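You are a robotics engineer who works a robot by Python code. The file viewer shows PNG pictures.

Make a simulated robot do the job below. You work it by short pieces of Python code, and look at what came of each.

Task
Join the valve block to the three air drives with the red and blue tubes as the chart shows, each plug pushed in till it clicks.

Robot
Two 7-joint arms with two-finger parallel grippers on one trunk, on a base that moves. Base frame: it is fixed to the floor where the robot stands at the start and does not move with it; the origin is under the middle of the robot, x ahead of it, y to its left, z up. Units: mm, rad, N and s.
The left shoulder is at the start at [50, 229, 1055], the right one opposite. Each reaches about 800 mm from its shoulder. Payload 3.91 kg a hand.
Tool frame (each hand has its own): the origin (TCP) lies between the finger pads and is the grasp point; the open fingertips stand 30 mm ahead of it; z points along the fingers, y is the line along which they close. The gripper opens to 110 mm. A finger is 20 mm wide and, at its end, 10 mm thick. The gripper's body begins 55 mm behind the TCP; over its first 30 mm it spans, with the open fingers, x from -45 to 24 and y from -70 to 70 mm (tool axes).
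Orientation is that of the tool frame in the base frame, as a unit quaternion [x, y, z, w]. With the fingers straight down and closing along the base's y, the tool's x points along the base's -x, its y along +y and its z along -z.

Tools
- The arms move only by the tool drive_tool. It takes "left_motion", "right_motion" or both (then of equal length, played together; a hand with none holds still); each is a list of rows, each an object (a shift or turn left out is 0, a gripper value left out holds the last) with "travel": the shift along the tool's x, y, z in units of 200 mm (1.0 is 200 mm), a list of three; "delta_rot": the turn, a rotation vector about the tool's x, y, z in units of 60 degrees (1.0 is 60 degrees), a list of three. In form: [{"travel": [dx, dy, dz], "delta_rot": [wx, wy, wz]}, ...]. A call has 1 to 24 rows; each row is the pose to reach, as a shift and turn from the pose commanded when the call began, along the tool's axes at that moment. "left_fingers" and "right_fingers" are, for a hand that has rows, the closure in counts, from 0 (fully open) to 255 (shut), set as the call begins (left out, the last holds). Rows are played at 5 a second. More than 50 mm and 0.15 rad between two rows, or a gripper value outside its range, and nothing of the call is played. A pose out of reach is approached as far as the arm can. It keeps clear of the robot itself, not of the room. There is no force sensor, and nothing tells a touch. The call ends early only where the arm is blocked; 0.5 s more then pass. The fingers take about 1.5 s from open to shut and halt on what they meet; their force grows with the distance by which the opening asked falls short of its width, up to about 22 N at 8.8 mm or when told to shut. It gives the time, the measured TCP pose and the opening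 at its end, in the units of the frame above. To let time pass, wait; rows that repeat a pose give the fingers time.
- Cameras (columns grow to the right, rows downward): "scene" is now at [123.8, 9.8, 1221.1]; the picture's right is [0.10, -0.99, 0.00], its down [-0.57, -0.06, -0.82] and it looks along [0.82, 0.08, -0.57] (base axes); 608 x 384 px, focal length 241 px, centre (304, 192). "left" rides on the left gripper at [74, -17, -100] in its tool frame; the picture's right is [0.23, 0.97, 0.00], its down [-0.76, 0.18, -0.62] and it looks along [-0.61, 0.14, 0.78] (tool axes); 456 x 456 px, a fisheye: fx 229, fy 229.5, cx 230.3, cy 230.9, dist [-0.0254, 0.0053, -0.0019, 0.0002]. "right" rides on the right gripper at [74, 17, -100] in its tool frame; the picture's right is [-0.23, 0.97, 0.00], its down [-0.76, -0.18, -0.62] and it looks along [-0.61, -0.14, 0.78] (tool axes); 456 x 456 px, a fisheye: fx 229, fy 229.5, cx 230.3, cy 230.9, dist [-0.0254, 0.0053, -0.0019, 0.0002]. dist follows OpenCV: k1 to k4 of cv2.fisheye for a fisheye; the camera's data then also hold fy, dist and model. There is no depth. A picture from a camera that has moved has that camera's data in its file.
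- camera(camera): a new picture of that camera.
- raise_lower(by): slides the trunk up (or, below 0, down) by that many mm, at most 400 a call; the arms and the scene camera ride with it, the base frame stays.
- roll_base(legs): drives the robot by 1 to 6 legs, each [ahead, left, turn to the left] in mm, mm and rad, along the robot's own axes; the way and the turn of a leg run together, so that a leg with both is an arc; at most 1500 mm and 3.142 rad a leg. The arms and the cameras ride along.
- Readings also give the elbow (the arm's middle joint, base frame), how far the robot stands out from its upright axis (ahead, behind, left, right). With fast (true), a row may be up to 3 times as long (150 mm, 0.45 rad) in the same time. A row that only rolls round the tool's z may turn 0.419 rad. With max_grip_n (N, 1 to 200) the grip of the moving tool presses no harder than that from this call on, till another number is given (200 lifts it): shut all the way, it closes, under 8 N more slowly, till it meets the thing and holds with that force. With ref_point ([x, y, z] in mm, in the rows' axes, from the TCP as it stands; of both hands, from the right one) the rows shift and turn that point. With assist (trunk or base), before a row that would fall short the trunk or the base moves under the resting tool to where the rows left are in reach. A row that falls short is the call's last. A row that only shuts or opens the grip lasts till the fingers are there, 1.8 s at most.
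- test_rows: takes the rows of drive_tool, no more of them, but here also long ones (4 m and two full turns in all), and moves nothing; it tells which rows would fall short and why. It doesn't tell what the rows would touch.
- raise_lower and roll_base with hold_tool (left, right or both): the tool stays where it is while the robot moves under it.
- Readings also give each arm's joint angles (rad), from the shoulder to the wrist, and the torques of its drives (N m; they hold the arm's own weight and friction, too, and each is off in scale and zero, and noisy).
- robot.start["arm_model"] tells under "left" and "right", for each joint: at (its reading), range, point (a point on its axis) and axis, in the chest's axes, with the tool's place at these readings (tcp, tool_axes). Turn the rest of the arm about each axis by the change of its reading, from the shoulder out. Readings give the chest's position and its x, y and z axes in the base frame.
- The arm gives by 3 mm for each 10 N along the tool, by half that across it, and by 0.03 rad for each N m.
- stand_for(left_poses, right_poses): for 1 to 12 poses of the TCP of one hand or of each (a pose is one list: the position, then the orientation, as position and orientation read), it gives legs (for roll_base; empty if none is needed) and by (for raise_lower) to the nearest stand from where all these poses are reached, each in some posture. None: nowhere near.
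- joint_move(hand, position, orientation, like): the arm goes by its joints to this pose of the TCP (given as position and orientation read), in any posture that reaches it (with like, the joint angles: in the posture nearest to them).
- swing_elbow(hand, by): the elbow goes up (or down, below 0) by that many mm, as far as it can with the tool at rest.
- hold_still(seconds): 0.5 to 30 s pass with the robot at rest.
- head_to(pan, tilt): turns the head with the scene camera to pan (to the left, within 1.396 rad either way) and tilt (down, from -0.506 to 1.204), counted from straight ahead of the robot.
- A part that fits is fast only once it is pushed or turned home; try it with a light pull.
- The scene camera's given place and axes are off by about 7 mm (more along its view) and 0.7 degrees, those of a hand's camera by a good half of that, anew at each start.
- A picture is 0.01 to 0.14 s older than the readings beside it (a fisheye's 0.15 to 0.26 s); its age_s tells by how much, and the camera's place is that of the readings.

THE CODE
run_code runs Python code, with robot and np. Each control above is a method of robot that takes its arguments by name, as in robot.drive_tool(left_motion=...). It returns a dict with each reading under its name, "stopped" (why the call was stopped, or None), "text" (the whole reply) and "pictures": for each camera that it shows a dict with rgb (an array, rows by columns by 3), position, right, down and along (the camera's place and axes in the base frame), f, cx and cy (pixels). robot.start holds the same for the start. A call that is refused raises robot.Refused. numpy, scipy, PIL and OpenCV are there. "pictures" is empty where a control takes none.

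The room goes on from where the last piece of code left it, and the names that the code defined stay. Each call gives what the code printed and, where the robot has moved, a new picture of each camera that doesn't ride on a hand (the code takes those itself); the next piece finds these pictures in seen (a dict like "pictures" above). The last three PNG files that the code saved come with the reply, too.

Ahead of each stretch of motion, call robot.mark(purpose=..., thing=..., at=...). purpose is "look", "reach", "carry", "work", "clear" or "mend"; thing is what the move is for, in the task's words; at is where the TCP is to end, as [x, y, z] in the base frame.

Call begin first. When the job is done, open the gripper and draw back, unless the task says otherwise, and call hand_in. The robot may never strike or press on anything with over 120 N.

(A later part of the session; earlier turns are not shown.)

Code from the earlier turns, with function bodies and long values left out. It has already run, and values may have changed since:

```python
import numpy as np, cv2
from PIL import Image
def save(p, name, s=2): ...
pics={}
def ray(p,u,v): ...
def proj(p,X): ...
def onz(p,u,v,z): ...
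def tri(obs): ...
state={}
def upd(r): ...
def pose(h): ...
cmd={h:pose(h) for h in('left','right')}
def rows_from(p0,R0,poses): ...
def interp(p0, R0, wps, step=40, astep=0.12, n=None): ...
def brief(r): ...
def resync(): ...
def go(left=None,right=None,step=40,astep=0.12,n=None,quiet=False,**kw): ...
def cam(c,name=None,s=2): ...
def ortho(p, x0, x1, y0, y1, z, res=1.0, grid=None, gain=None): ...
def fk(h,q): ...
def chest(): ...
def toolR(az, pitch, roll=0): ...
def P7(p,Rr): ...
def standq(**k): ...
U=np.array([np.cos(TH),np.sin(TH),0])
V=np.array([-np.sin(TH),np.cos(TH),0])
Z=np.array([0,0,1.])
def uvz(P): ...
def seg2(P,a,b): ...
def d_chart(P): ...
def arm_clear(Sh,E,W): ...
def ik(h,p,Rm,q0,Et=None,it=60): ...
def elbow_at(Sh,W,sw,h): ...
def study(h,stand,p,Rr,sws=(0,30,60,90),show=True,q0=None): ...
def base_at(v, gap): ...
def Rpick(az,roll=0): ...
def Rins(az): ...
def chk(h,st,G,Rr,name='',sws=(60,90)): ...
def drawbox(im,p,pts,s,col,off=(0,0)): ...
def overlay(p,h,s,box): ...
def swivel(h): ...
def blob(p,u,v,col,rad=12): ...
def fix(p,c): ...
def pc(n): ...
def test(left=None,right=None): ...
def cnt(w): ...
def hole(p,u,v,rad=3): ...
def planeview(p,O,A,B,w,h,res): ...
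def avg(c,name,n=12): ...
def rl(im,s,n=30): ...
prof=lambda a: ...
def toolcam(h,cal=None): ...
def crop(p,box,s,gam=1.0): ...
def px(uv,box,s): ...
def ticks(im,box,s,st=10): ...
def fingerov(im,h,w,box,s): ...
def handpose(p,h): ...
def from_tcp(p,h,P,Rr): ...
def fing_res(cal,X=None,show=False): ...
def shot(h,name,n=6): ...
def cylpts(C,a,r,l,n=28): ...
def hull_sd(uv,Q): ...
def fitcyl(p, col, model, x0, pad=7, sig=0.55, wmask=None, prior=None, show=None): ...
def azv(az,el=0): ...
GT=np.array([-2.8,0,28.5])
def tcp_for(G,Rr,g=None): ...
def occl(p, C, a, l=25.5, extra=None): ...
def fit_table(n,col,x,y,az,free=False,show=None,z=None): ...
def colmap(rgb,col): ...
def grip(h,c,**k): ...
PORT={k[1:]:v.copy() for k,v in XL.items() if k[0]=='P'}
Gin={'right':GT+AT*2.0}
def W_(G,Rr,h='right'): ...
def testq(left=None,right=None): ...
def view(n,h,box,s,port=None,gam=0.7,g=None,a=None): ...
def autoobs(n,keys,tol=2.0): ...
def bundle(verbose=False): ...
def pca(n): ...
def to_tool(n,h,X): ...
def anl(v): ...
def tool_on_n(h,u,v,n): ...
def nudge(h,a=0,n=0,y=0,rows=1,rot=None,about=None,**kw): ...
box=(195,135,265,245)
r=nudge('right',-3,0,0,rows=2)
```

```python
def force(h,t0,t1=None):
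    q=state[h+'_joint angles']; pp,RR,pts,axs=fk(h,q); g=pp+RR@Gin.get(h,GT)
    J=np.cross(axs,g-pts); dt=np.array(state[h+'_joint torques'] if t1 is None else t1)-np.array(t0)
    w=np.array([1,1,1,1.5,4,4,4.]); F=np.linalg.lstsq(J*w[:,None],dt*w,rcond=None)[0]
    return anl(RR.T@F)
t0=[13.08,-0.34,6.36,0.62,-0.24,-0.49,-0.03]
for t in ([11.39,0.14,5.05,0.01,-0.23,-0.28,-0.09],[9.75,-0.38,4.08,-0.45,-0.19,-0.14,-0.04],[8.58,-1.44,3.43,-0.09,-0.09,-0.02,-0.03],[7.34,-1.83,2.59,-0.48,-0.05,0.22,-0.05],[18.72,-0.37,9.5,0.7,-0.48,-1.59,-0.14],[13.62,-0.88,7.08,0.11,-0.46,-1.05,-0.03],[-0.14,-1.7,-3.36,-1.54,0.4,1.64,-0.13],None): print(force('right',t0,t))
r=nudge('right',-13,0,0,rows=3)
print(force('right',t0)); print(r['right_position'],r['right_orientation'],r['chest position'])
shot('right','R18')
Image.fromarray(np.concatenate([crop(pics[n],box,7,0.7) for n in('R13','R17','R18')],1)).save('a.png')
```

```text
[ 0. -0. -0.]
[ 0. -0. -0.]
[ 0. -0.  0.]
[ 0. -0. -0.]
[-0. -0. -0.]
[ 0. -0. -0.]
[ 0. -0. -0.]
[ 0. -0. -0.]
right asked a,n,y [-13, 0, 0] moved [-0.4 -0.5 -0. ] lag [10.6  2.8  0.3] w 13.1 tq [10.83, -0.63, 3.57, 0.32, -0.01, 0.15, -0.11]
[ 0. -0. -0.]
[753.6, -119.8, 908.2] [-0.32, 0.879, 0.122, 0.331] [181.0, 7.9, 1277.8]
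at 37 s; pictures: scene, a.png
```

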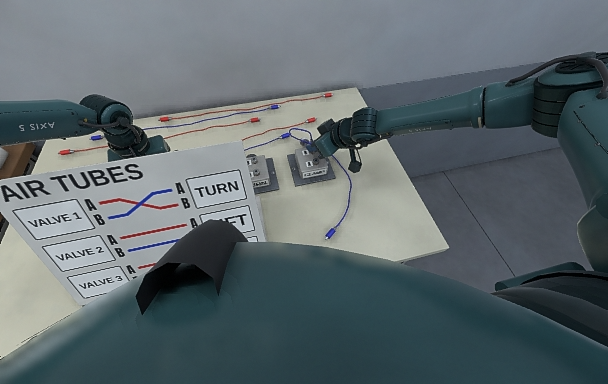

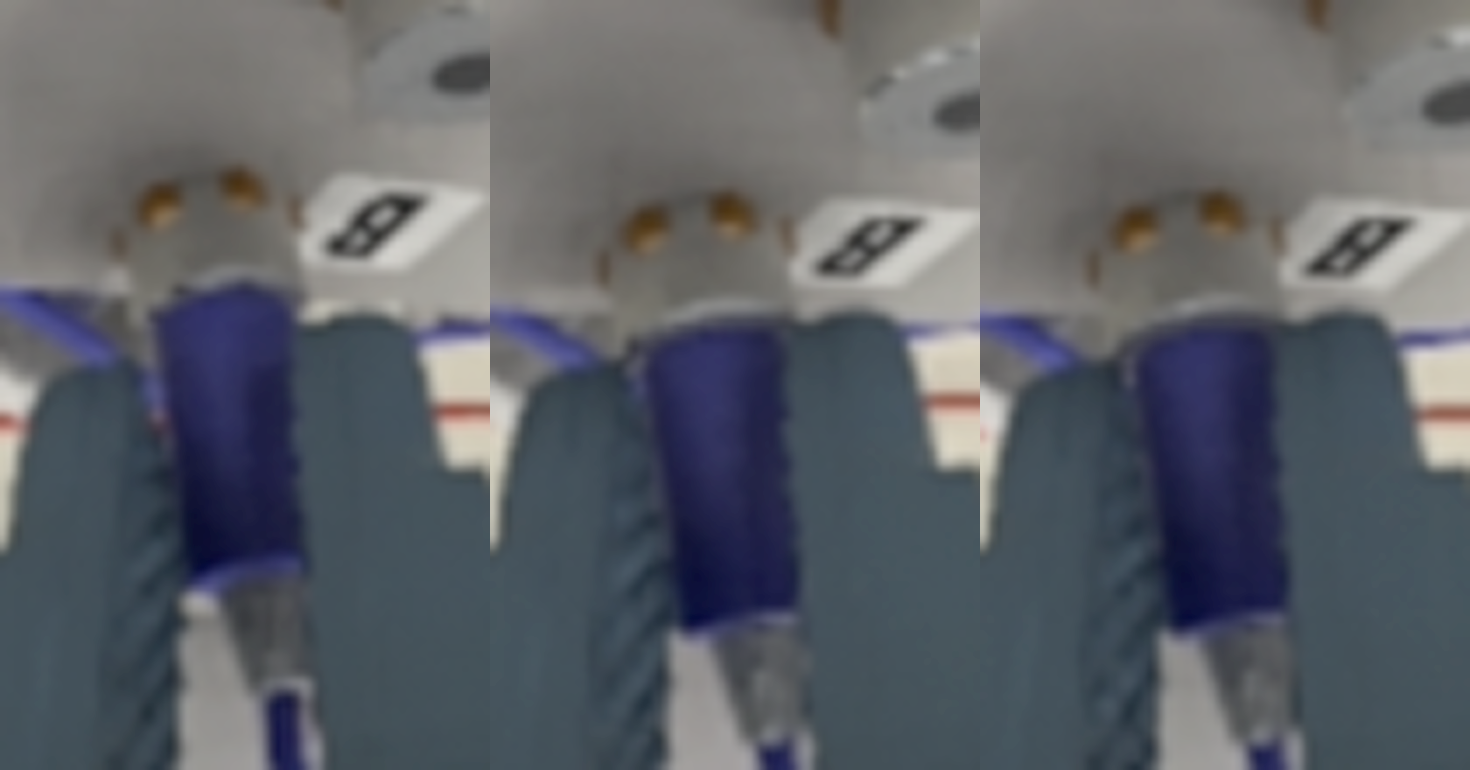

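```python
_f=force
def force(h,t0,t1=None):
    q=state[h+'_joint angles']; pp,RR,pts,axs=fk(h,q); g=pp+RR@Gin.get(h,GT)
    J=np.cross(axs,g-pts)/1000; dt=np.array(state[h+'_joint torques'] if t1 is None else t1)-np.array(t0)
    w=np.array([1,1,1,1.5,3,3,3.]); F=np.linalg.lstsq(J*w[:,None],dt*w,rcond=None)[0]
    return anl(RR.T@F)
for t in ([11.39,0.14,5.05,0.01,-0.23,-0.28,-0.09],[9.75,-0.38,4.08,-0.45,-0.19,-0.14,-0.04],[8.58,-1.44,3.43,-0.09,-0.09,-0.02,-0.03],[7.34,-1.83,2.59,-0.48,-0.05,0.22,-0.05],[18.72,-0.37,9.5,0.7,-0.48,-1.59,-0.14],[13.62,-0.88,7.08,0.11,-0.46,-1.05,-0.03],[-0.14,-1.7,-3.36,-1.54,0.4,1.64,-0.13],None): print(force('right',t0,t))
r=nudge('right',-4,0,0,rows=2,right_fingers=cnt(22))
r=upd(robot.hold_still(seconds=0.5))
print(force('right',t0)); print(r['right_position'],r['right_orientation'],r['right_width'],r['right_joint torques'],anl(cmd['right'][1].inv().apply(cmd['right'][0]-pose('right')[0])))
shot('right','R19')
Image.fromarray(np.concatenate([crop(pics[n],box,7,0.7) for n in('R13','R18','R19')],1)).save('a.png')
```

```text
[ 3.7 -0.9 -0.7]
[ 8.6 -3.8 -1. ]
[11.7 -5.2 -0.1]
[15.6 -7.2 -0.5]
[-9.7 -0.1 -0.3]
[ 1.3 -4.2 -0.5]
[31.4 -9.  -1.2]
[ 5.7 -0.3 -0.2]
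right asked a,n,y [-4, 0, 0] moved [ 4.6  3.  -1. ] lag [ 2.  -0.2  1.4] w 22.4 tq [12.96, 0.52, 6.07, 1.18, -0.2, -0.53, -0.03]
[-1.   1.6  0.1]
[751.9, -122.5, 903.5] [-0.322, 0.882, 0.12, 0.322] 22.4 [13.17, 0.16, 5.87, 0.67, -0.14, -0.55, -0.07] [ 1.9 -0.3  1.3]
at 38 s; pictures: scene, a.png
```

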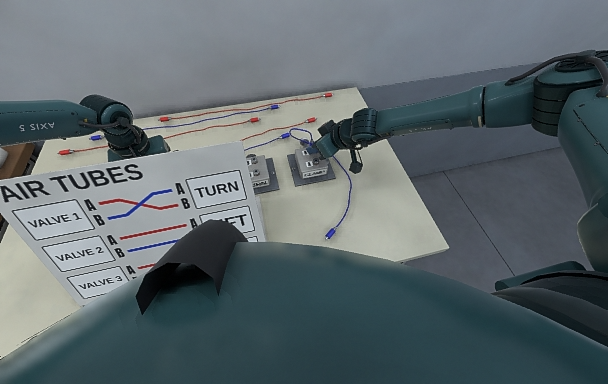

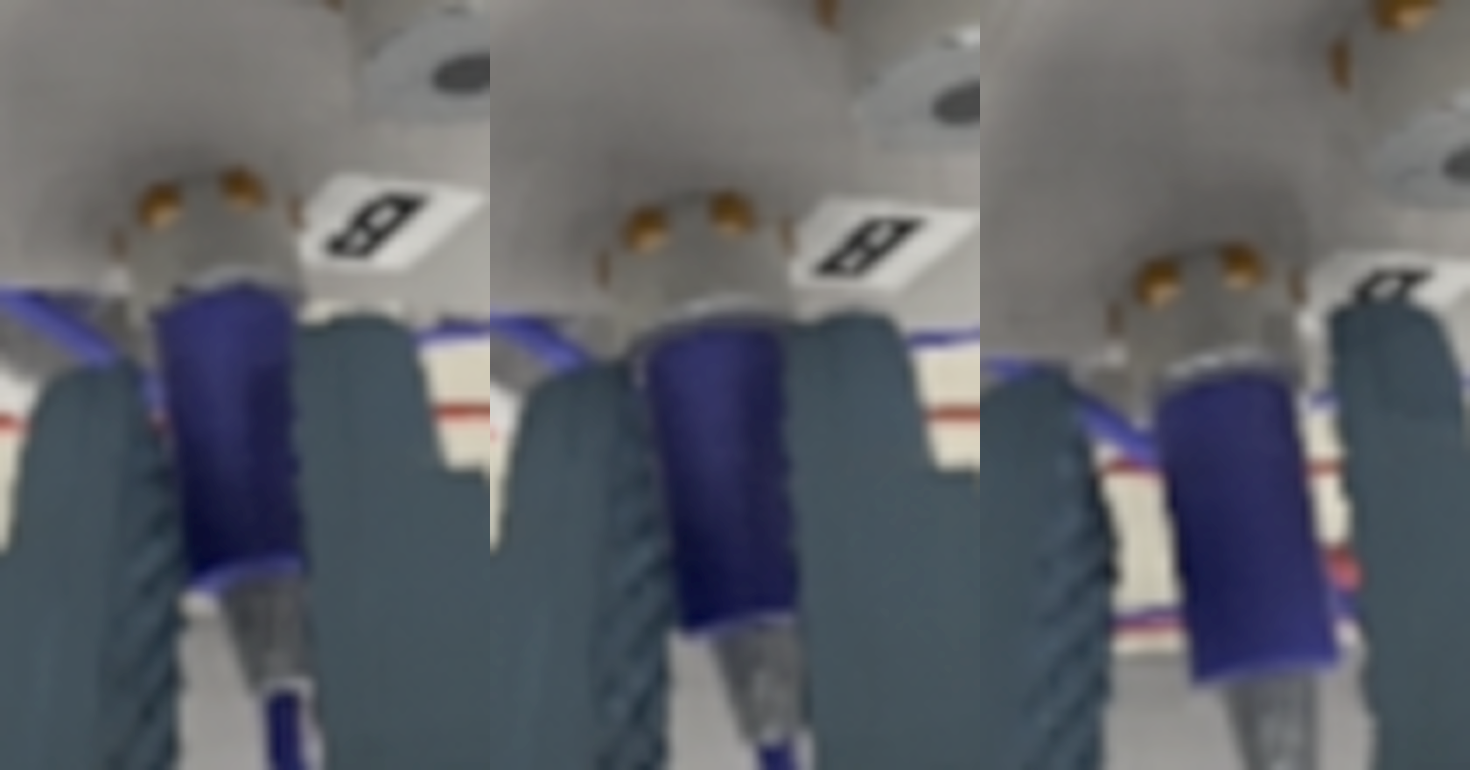

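```python
p=pc('R19'); P,Rr=pose('right')
hA=hole(pics['R19'],*proj(p,PORT['CA']),rad=7); print(hA,proj(p,PORT['CA']),onz(p,*hA,PORT['CA'][2]))
def model(v): 
    a=np.array([v[3],v[4],-1000.]); a/=np.linalg.norm(a)
    return (np.array(v[:3])-a*12,a,6.7,24)
v0=[*(PORT['CB']+[0,0,0.5]),0,0]
C,a,_,_=model(v0)
v=fitcyl(p,'b',model,v0,wmask=occl(p,C,a,24),show='a.png',prior=lambda v:np.concatenate([(v[:2]-PORT['CB'][:2])/3,v[3:]/400]))
print(v, PORT['CB'], 'tool',anl(Rr.inv().apply(model(v)[0]-P)), anl(Rr.inv().apply(PORT['CB']-P)))
save(pics['R19'],'right.png')
```

```text
(np.float64(266.6649657460202), np.float64(157.51535620545252)) [268.  156.6] [ 722.1 -113.   877.4]
[ 768.  -108.7  877.6    3.1  -47.8] [ 765.  -109.3  877.4] tool [ 14.  -21.5   0.5] [ 26.1 -18.5   1.5]
at 38 s; pictures: a.png, right.png
```

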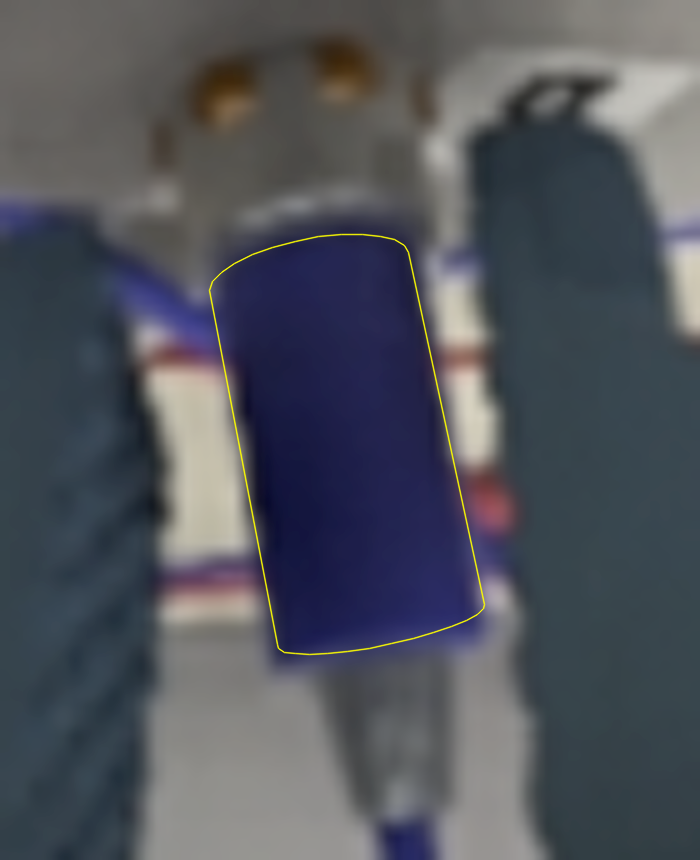

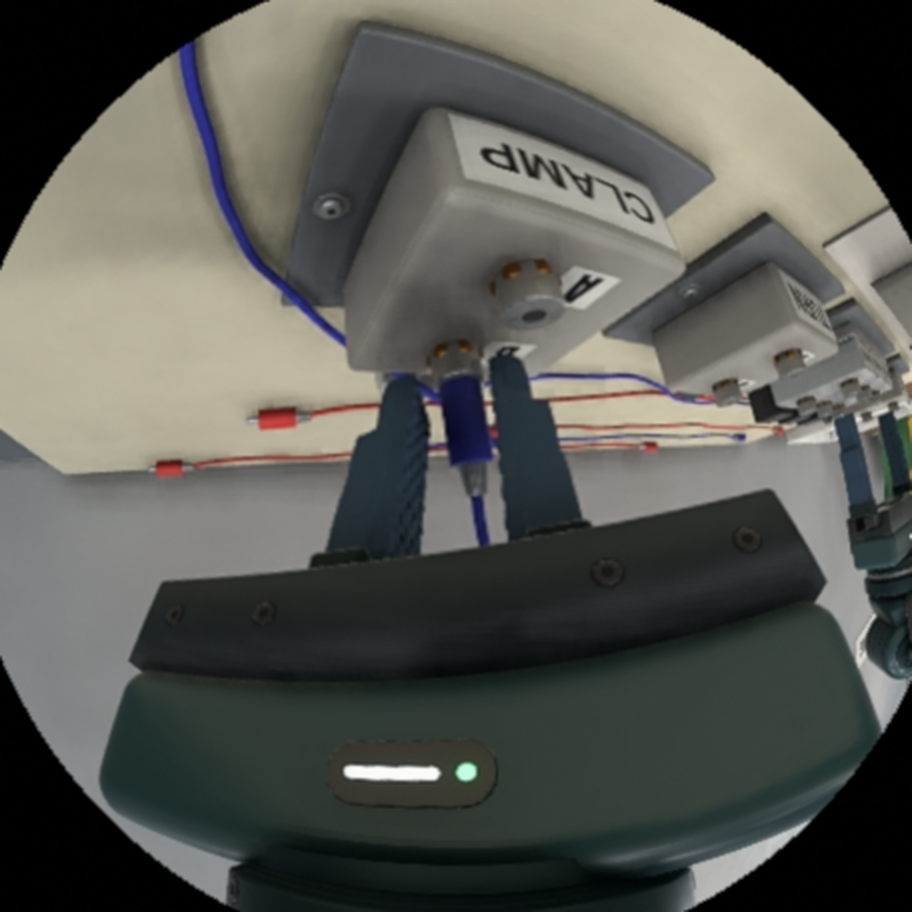

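```python
resync()
robot.mark(purpose="work",thing="light pull on the blue plug in CLAMP B",at=(pose('right')[0]+[0,0,12]).tolist())
r=nudge('right',-7,-2.5,0.8,rows=2)
r=grip('right',255); t0=r['right_joint torques']; shot('right','R20')
for i in range(2):
    r=nudge('right',-3,0,0,rows=1); print('F',force('right',t0)); shot('right','R2%d'%(i+1))
Image.fromarray(np.concatenate([crop(pics[n],box,7,0.7) for n in('R20','R21','R22')],1)).save('a.png')
```

```text
right asked a,n,y [-7, -2.5, 0.8] moved [-8.4 -3.2  0.9] lag [ 1.4  0.7 -0.1] w 22.4 tq [13.73, 0.26, 6.02, 0.91, -0.17, -0.47, -0.03]
right width 12.3 [753.2, -119.7, 910.7] None
right asked a,n,y [-3, 0, 0] moved [-0.1 -0.1 -0.1] lag [-2.7  0.4 -0.5] w 12.3 tq [16.73, 0.46, 7.68, 0.96, -0.25, -0.82, -0.13]
F [-6.1  3.2  0. ]
right asked a,n,y [-3, 0, 0] moved [-2.  -2.   0.2] lag [-3.7  2.4 -0.6] w 12.3 tq [18.57, -0.31, 10.27, 1.36, -0.49, -1.74, -0.03]
F [-9.4  0.8  0.9]
at 42 s; pictures: scene, a.png
```

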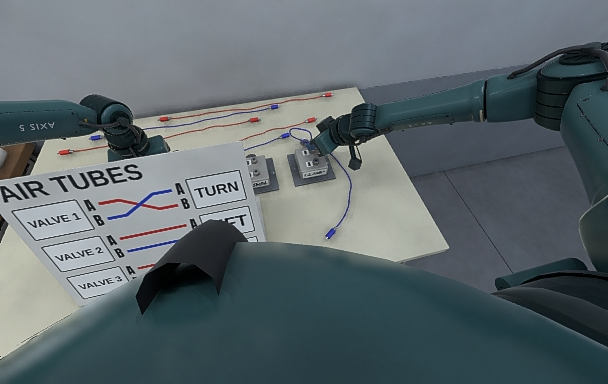

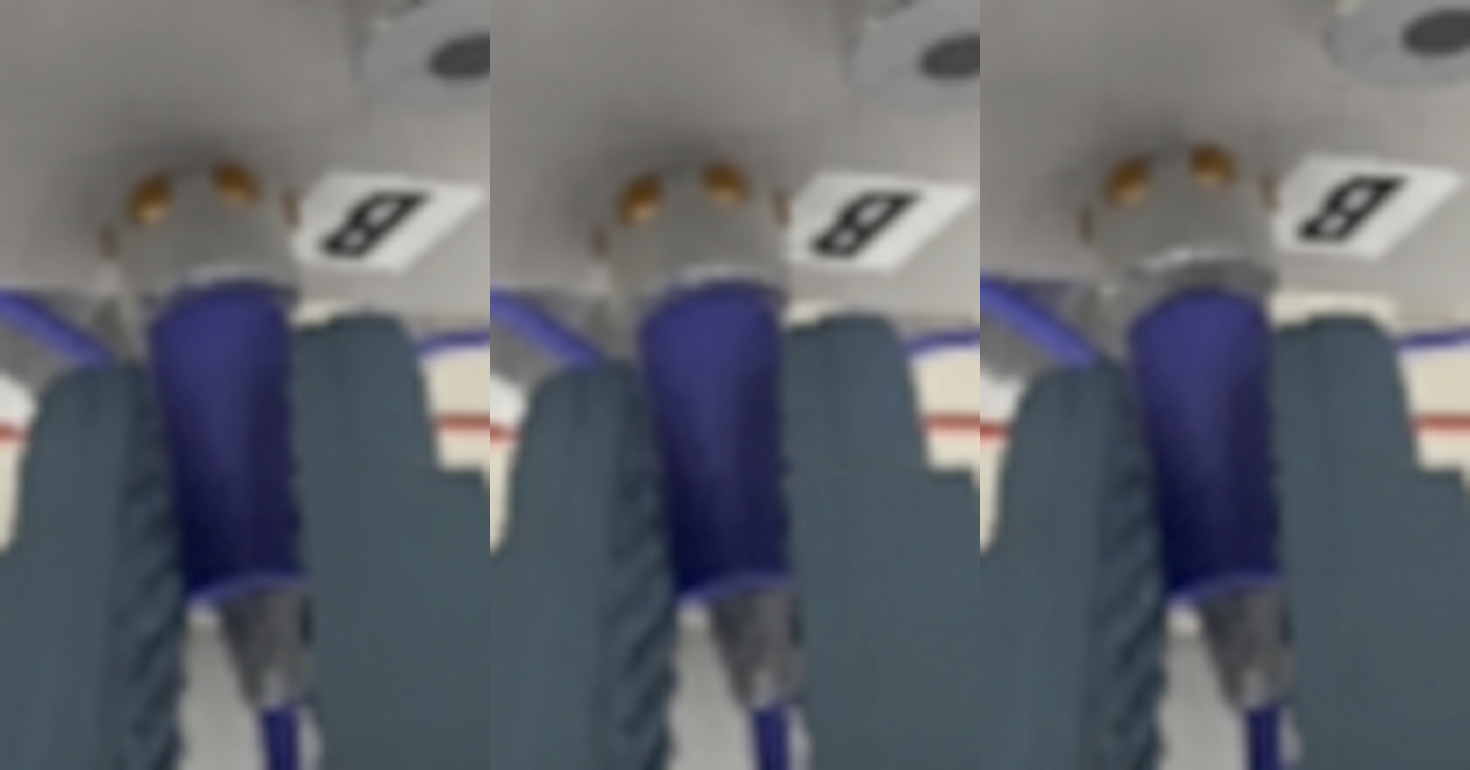

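```python
robot.mark(purpose="mend",thing="blue plug in CLAMP B, lift clear to press home again",at=(pose('right')[0]+[0,0,12]).tolist())
for i in range(3):
    r=nudge('right',-4,0,0,rows=1); print('F',force('right',t0),r['right_position']); shot('right','R2%d'%(i+3))
Image.fromarray(np.concatenate([crop(pics[n],box,7,0.7) for n in('R23','R24','R25')],1)).save('a.png')
```

```text
right asked a,n,y [-4, 0, 0] moved [-6.9  2.2  0.1] lag [-0.8  0.2 -0.7] w 12.3 tq [13.09, 0.35, 6.3, 0.8, -0.2, -0.64, -0.05]
F [0.7 0.8 0.3] [753.0, -119.7, 919.7]
right asked a,n,y [-4, 0, 0] moved [-4.3  0.2  0.4] lag [-0.5 -0.  -1.1] w 12.3 tq [14.13, 0.2, 6.12, 1.07, -0.06, -0.48, -0.06]
F [-1.3  2.7  0.6] [752.6, -119.6, 924.0]
right asked a,n,y [-4, 0, 0] moved [-4.8  0.   0.4] lag [ 0.3 -0.  -1.5] w 12.3 tq [13.73, 0.14, 5.97, 0.94, -0.09, -0.53, -0.11]
F [-0.1  1.7  0.5] [752.3, -119.3, 928.8]
at 45 s; pictures: scene, a.png
```

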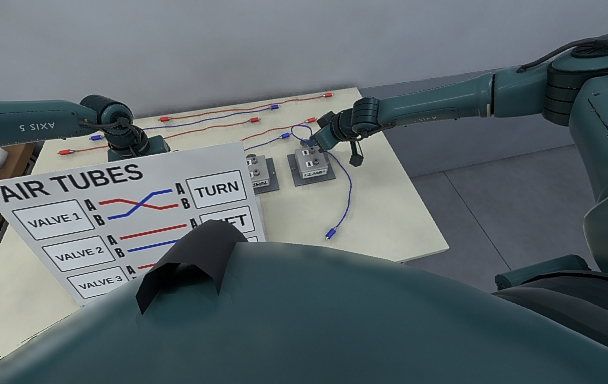

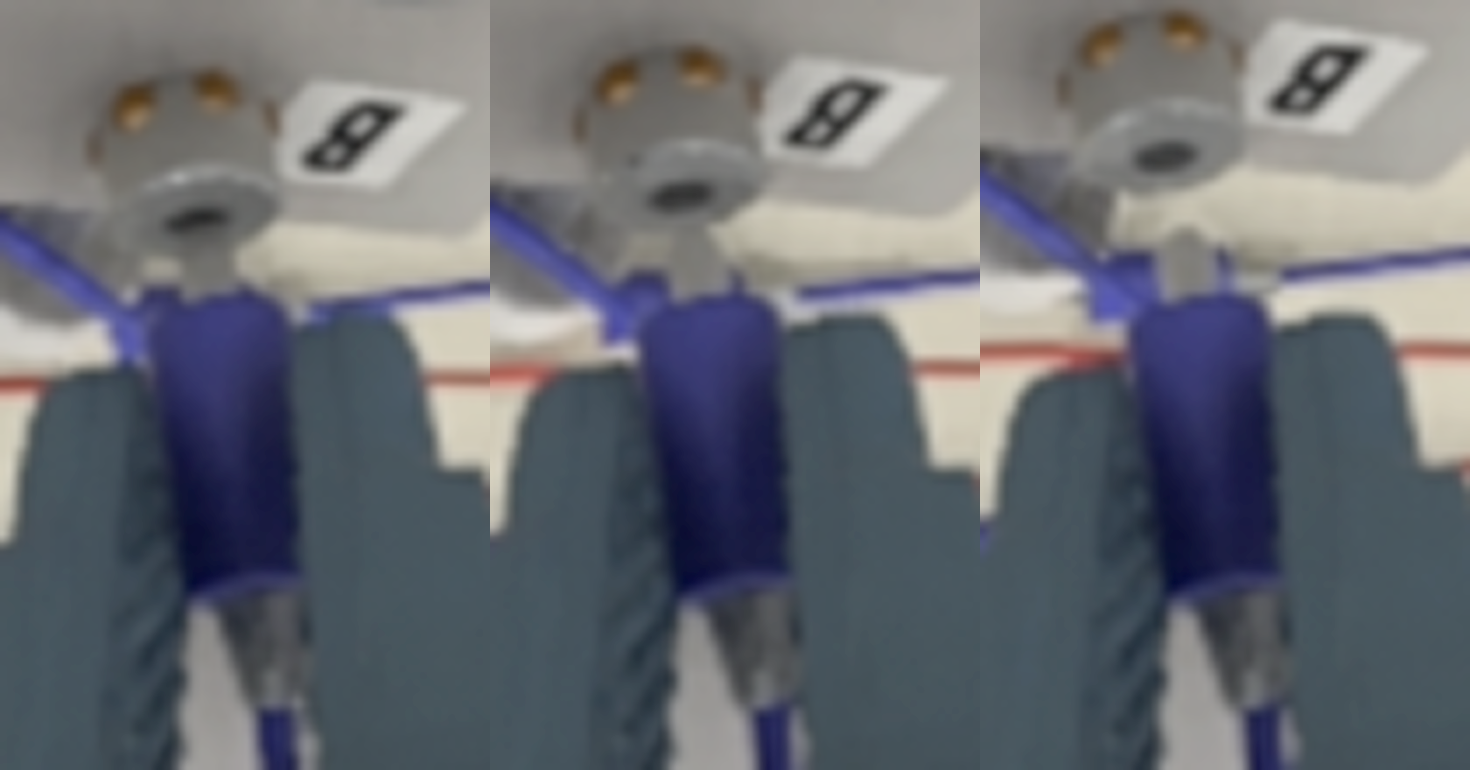

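```python
def track(n0,n1,box,rng=14,guess=(0,0)):
    x0,y0,x1,y1=box; s=4
    T=cv2.resize(pics[n0]['f32'][y0:y1,x0:x1],None,fx=s,fy=s,interpolation=cv2.INTER_CUBIC)
    gx,gy=guess; I=cv2.resize(pics[n1]['f32'][y0+gy-rng:y1+gy+rng,x0+gx-rng:x1+gx+rng],None,fx=s,fy=s,interpolation=cv2.INTER_CUBIC)
    m=cv2.matchTemplate(I,T,cv2.TM_CCOEFF_NORMED); j,i=np.unravel_index(m.argmax(),m.shape)
    return np.array([i/s-rng+gx,j/s-rng+gy])
PB=(212,155,236,170); GB=(224,214,238,240)
robot.mark(purpose="work",thing="blue plug into CLAMP B",at=(pose('right')[0]-[0,0,18]).tolist())
def stepin(d,n=0,y=0,name='Rx'):
    r=nudge('right',d,n,y,rows=2 if abs(d)>5 else 1); shot('right',name)
    a,b=track('R20',name,PB,18),track('R20',name,GB,8)
    print('   F',force('right',t0),'z',r['right_position'][2],'port px',a,'plug px',b,'gap mm %.1f'%((b[1]-a[1])/1.42))
stepin(9,0,-0.9,'R26')
for i in range(4): stepin(4,name='R%d'%(27+i))
Image.fromarray(np.concatenate([crop(pics[n],box,5,0.7) for n in('R26','R27','R28','R29','R30')],1)).save('a.png')
```

```text
right asked a,n,y [9, 0, -0.9] moved [ 8.3 -0.4  0.3] lag [ 1.   0.3 -2.7] w 12.3 tq [13.44, -0.19, 6.33, 0.58, -0.17, -0.62, -0.03]
   F [ 1.6 -0.8  0. ] z 920.5 port px [ -2.8 -13. ] plug px [0. 0.] gap mm 9.2
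right asked a,n,y [4, 0, 0] moved [ 2.8 -1.7 -1.4] lag [ 2.2  2.  -1.2] w 12.3 tq [11.79, 0.41, 5.2, 0.52, -0.13, -0.16, -0.05]
   F [ 3.6  0.7 -0.1] z 917.7 port px [ -1.8 -10.8] plug px [0. 0.] gap mm 7.6
right asked a,n,y [4, 0, 0] moved [ 2.4  1.9 -0.2] lag [ 3.8  0.1 -1. ] w 12.3 tq [9.65, 0.1, 3.79, 1.14, 0.06, 0.02, -0.04]
   F [6.4 1.7 1.2] z 915.3 port px [-1.2 -7.5] plug px [0. 0.] gap mm 5.3
right asked a,n,y [4, 0, 0] moved [ 0.8 -1.   0.7] lag [ 7.   1.1 -1.7] w 12.3 tq [8.09, 0.38, 2.53, 0.65, 0.09, 0.33, -0.03]
   F [9.9 1.  0.6] z 914.5 port px [-1.  -5.8] plug px [0. 0.] gap mm 4.0
right asked a,n,y [4, 0, 0] moved [5.4 0.2 0.1] lag [ 5.6  0.9 -1.8] w 12.3 tq [8.31, 0.29, 2.78, 0.36, 0.03, 0.4, -0.05]
   F [10.3  0.2  0.1] z 909.1 port px [-0.2 -1.8] plug px [0. 0.] gap mm 1.2
at 48 s; pictures: scene, a.png
```

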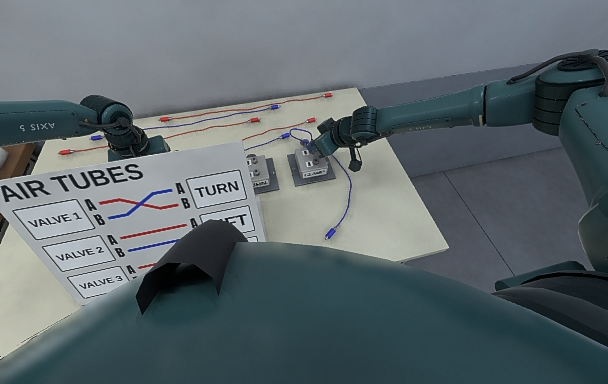

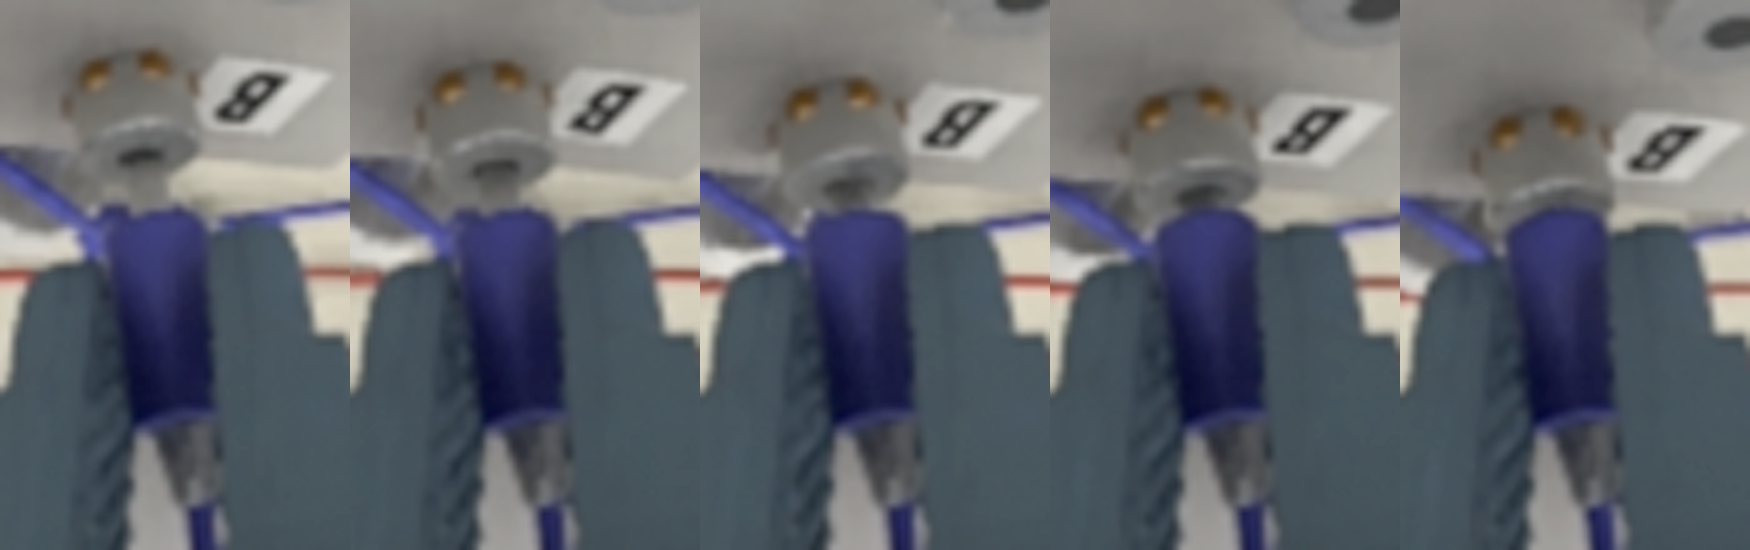

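```python
for i in range(2): stepin(3.5,name='R%d'%(31+i))
Image.fromarray(np.concatenate([crop(pics[n],box,6,0.7) for n in('R20','R30','R31','R32')],1)).save('a.png')
```

```text
right asked a,n,y [3.5, 0, 0] moved [ 0.1  0.1 -0. ] lag [ 9.   0.8 -1.8] w 12.3 tq [6.31, 0.07, 0.71, 0.12, 0.1, 0.9, -0.08]
   F [15.2 -0.4 -0.1] z 909.0 port px [0.  0.2] plug px [0. 0.] gap mm -0.2
right asked a,n,y [3.5, 0, 0] moved [ 0.2  0.1 -0.2] lag [12.3  0.7 -1.7] w 12.9 tq [2.9, -0.7, -0.73, -0.8, 0.18, 1.23, -0.03]
   F [24.4 -5.5 -0.8] z 908.8 port px [0.2 0.5] plug px [0. 0.] gap mm -0.4
at 49 s; pictures: scene, a.png
```

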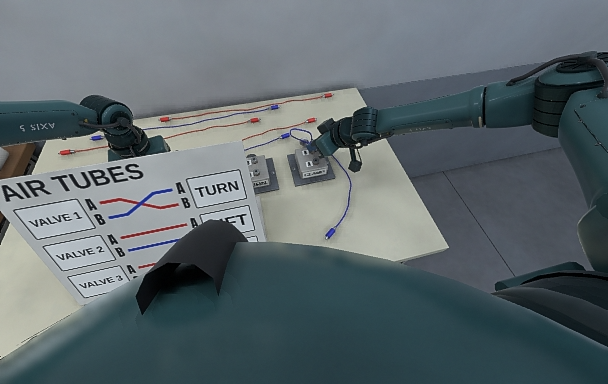

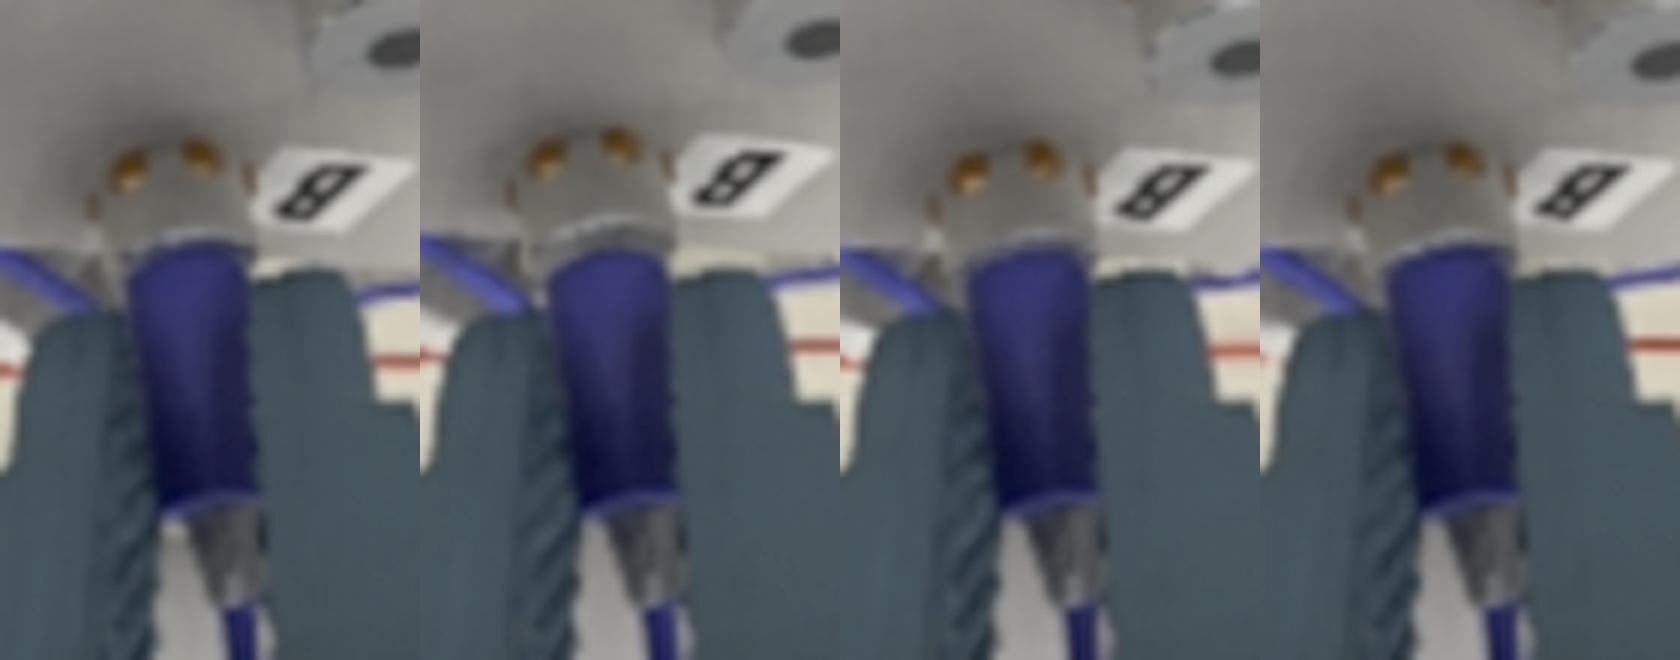

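```python
robot.mark(purpose="work",thing="light pull on the blue plug in CLAMP B",at=(pose('right')[0]+[0,0,2]).tolist())
stepin(-10,name='R33')
F=force('right',t0)[0]
stepin(-float(np.clip((F+4)/2.4,0.5,4)),name='R34')
```

```text
right asked a,n,y [-10, 0, 0] moved [-0.3 -0.4 -0.1] lag [ 2.6  1.1 -1.6] w 13.0 tq [10.77, -0.32, 3.6, 0.63, 0.01, 0.18, -0.11]
   F [6.8 0.3 0.3] z 909.1 port px [0.5 0.5] plug px [0.2 0. ] gap mm -0.4
right asked a,n,y [-4.0, 0, 0] moved [-0.2 -0.3  0. ] lag [-1.2  1.4 -1.6] w 13.0 tq [13.32, -0.16, 5.42, 0.69, -0.08, -0.29, -0.11]
   F [1.8 0.8 0.1] z 909.3 port px [0.2 0.2] plug px [ 0.2 -0.2] gap mm -0.4
at 50 s; pictures: scene
```

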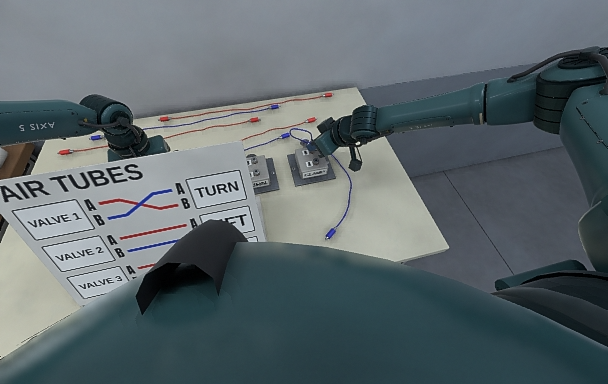

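```python
stepin(-3.5,name='R35')
Image.fromarray(np.concatenate([crop(pics[n],box,6,0.7) for n in('R20','R32','R35')],1)).save('a.png')
shot('left','L11',10)
ims=[]
for n in('L5','L8','L9','L10','L11'):
    q=pc(n); q['rgb']=rl(pics[n]['f32'].mean(-1).astype(np.float32),0.9,12)
    O=PORT['2A']-22*U+95*V; O[2]=872
    im=planeview(q,O,-V,-Z,175,55,0.125); ims.append(cv2.resize(np.clip((im-30)*2.2,0,255).astype(np.uint8),(1400,200)))
Image.fromarray(np.concatenate(ims,0)).save('b.png')
```

```text
right asked a,n,y [-3.5, 0, 0] moved [-1.6  1.1 -0. ] lag [-3.1  0.3 -1.6] w 13.0 tq [16.73, 0.26, 8.01, 0.87, -0.28, -0.9, -0.09]
   F [-5.6  2.2 -0.1] z 910.9 port px [0.2 0. ] plug px [ 0.2 -0.2] gap mm -0.2
at 50 s; pictures: scene, a.png, b.png
```

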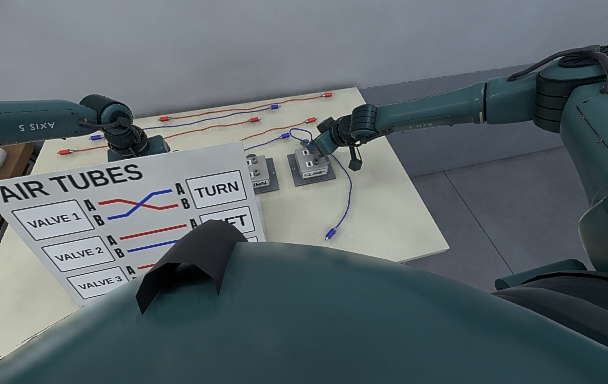

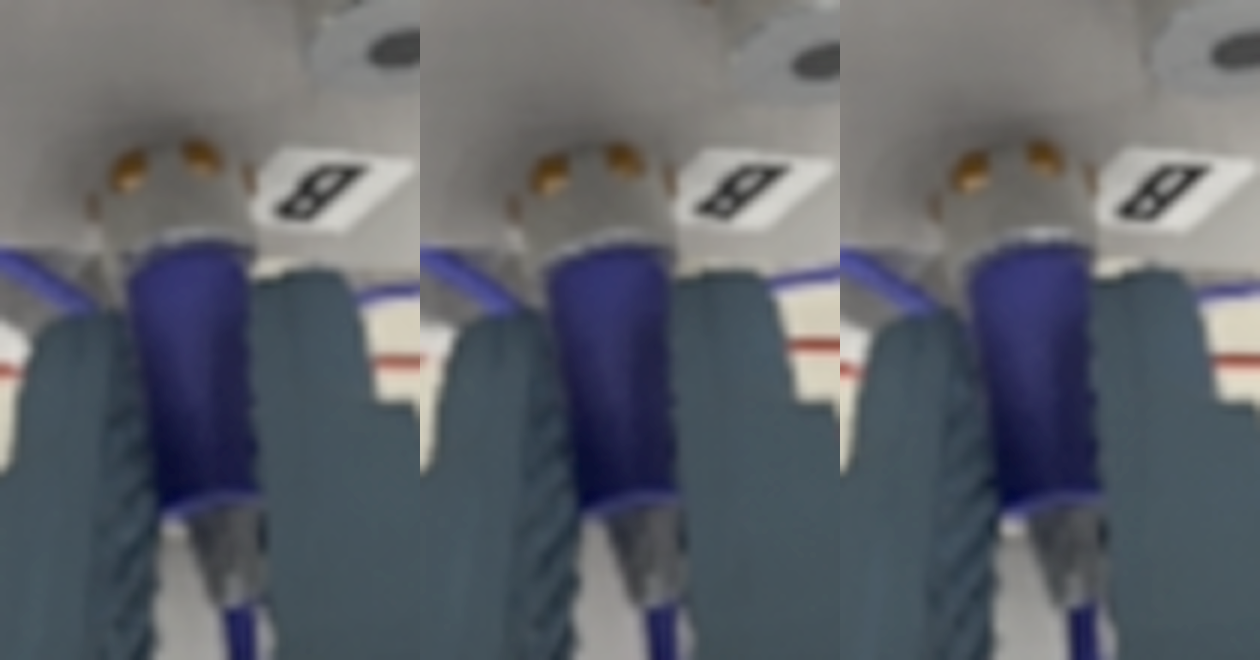

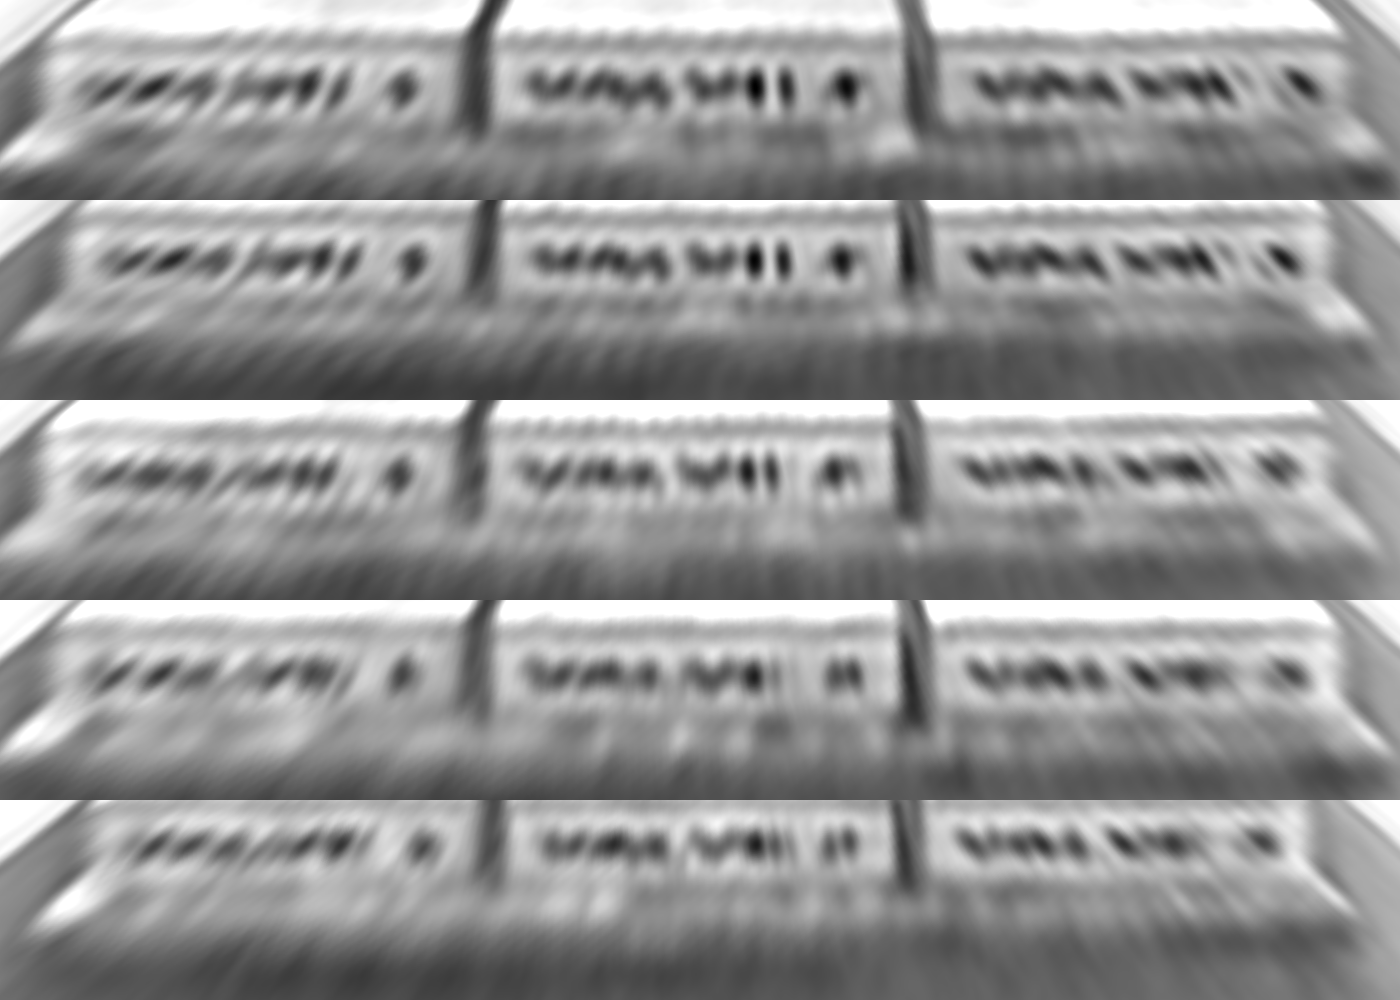

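```python
shot('scene','S6',6)
X=onz(pc('S6'),331,234,828.5); ZP=828.3
v=fit_table('S6','b',X[0],X[1],135,show='a.png'); print(X,v)
PR,PL=6.7,24.0
P,R0=pose('right'); G=np.array([v[0],v[1],ZP]); Rr=Rpick(v[2])
st=(182,8,4.66,1277)
study('right',st,tcp_for(G,Rr),Rr,(60,90))
back=P+R0.apply([0,0,-45])+[0,0,25]
wps=[(back,R0),(tcp_for([640,-170,1010],toolR(175,5)),toolR(175,5)),(tcp_for(G+[0,0,75],Rr),Rr),(tcp_for(G,Rr),Rr)]
print(testq(right=wps))
lw=[([728,290,980],toolR(196,0)),([728,295,1150],toolR(215,0)),([480,340,1260],toolR(260,0))]
print(testq(left=lw))
```

```text
[ 514.1 -117.7  828.5] [ 517.2 -117.1  130.2]
d=484
    sw60 clr 254/114 q [1.3, 0.7, -2.2, 1.4, -0.6, 0.9, -2.2]
    sw90 clr 254/114 q [0.8, 0.8, -1.4, 1.4, -1.1, 1.2, -1.9]
every row is in reach
every row is in reach
at 50 s; pictures: scene, a.png
```

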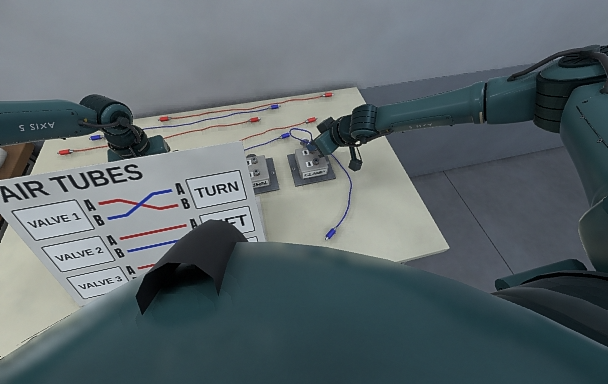

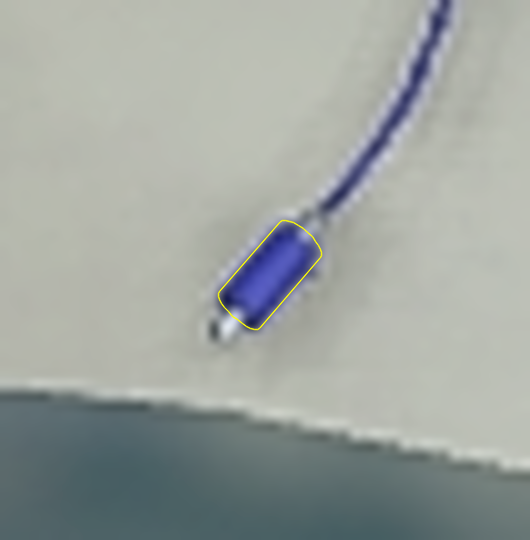

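```python
robot.mark(purpose="clear",thing="blue plug in CLAMP B",at=back.tolist())
r=nudge('right',2.5,0,0,rows=2,right_fingers=cnt(34))
resync()
r=go(right=[(back,R0)],left=lw[:1],step=25,quiet=True); print(swivel('left'))
robot.mark(purpose="reach",thing="second plug of the blue tube",at=wps[2][0].tolist())
r=go(right=wps[1:3],left=lw[1:])
shot('right','R40'); shot('scene','S7',4); save(pics['R40'],'right.png')
v=fit_table('R40','b',v[0],v[1],v[2],show='a.png'); print(v)
Image.fromarray(crop(pics['S7'],(240,90,400,210),8)).save('b.png')
```

```text
right asked a,n,y [2.5, 0, 0] moved [-1.6 -0.8 -0.9] lag [ 1.   1.1 -0.7] w 33.8 tq [12.95, -0.18, 6.14, 0.56, -0.16, -0.56, -0.03]
left swivel 64 d 526 clear 88/314
left [ 479.8  340.5 1259.2] [-0.642, 0.766, 0.002, 0.002] w 110.1 elbow [258.8, 531.4, 1374.2] q [2.604, 1.232, -2.112, 2.126, -1.073, 1.791, -0.969]
right [ 528.  -132.2  922.7] [0.382, 0.823, 0.177, -0.382] w 33.8 elbow [466.6, -434.5, 1212.3] q [1.295, 0.913, -1.969, 1.667, -0.798, 1.03, -1.916]
t 56.2 base [181.2, 8.0, 0.081] chest [183.3, 7.5, 1278.4] stopped None
[ 516.1 -115.1  129.8]
at 56 s; pictures: scene, right.png, a.png, b.png
```

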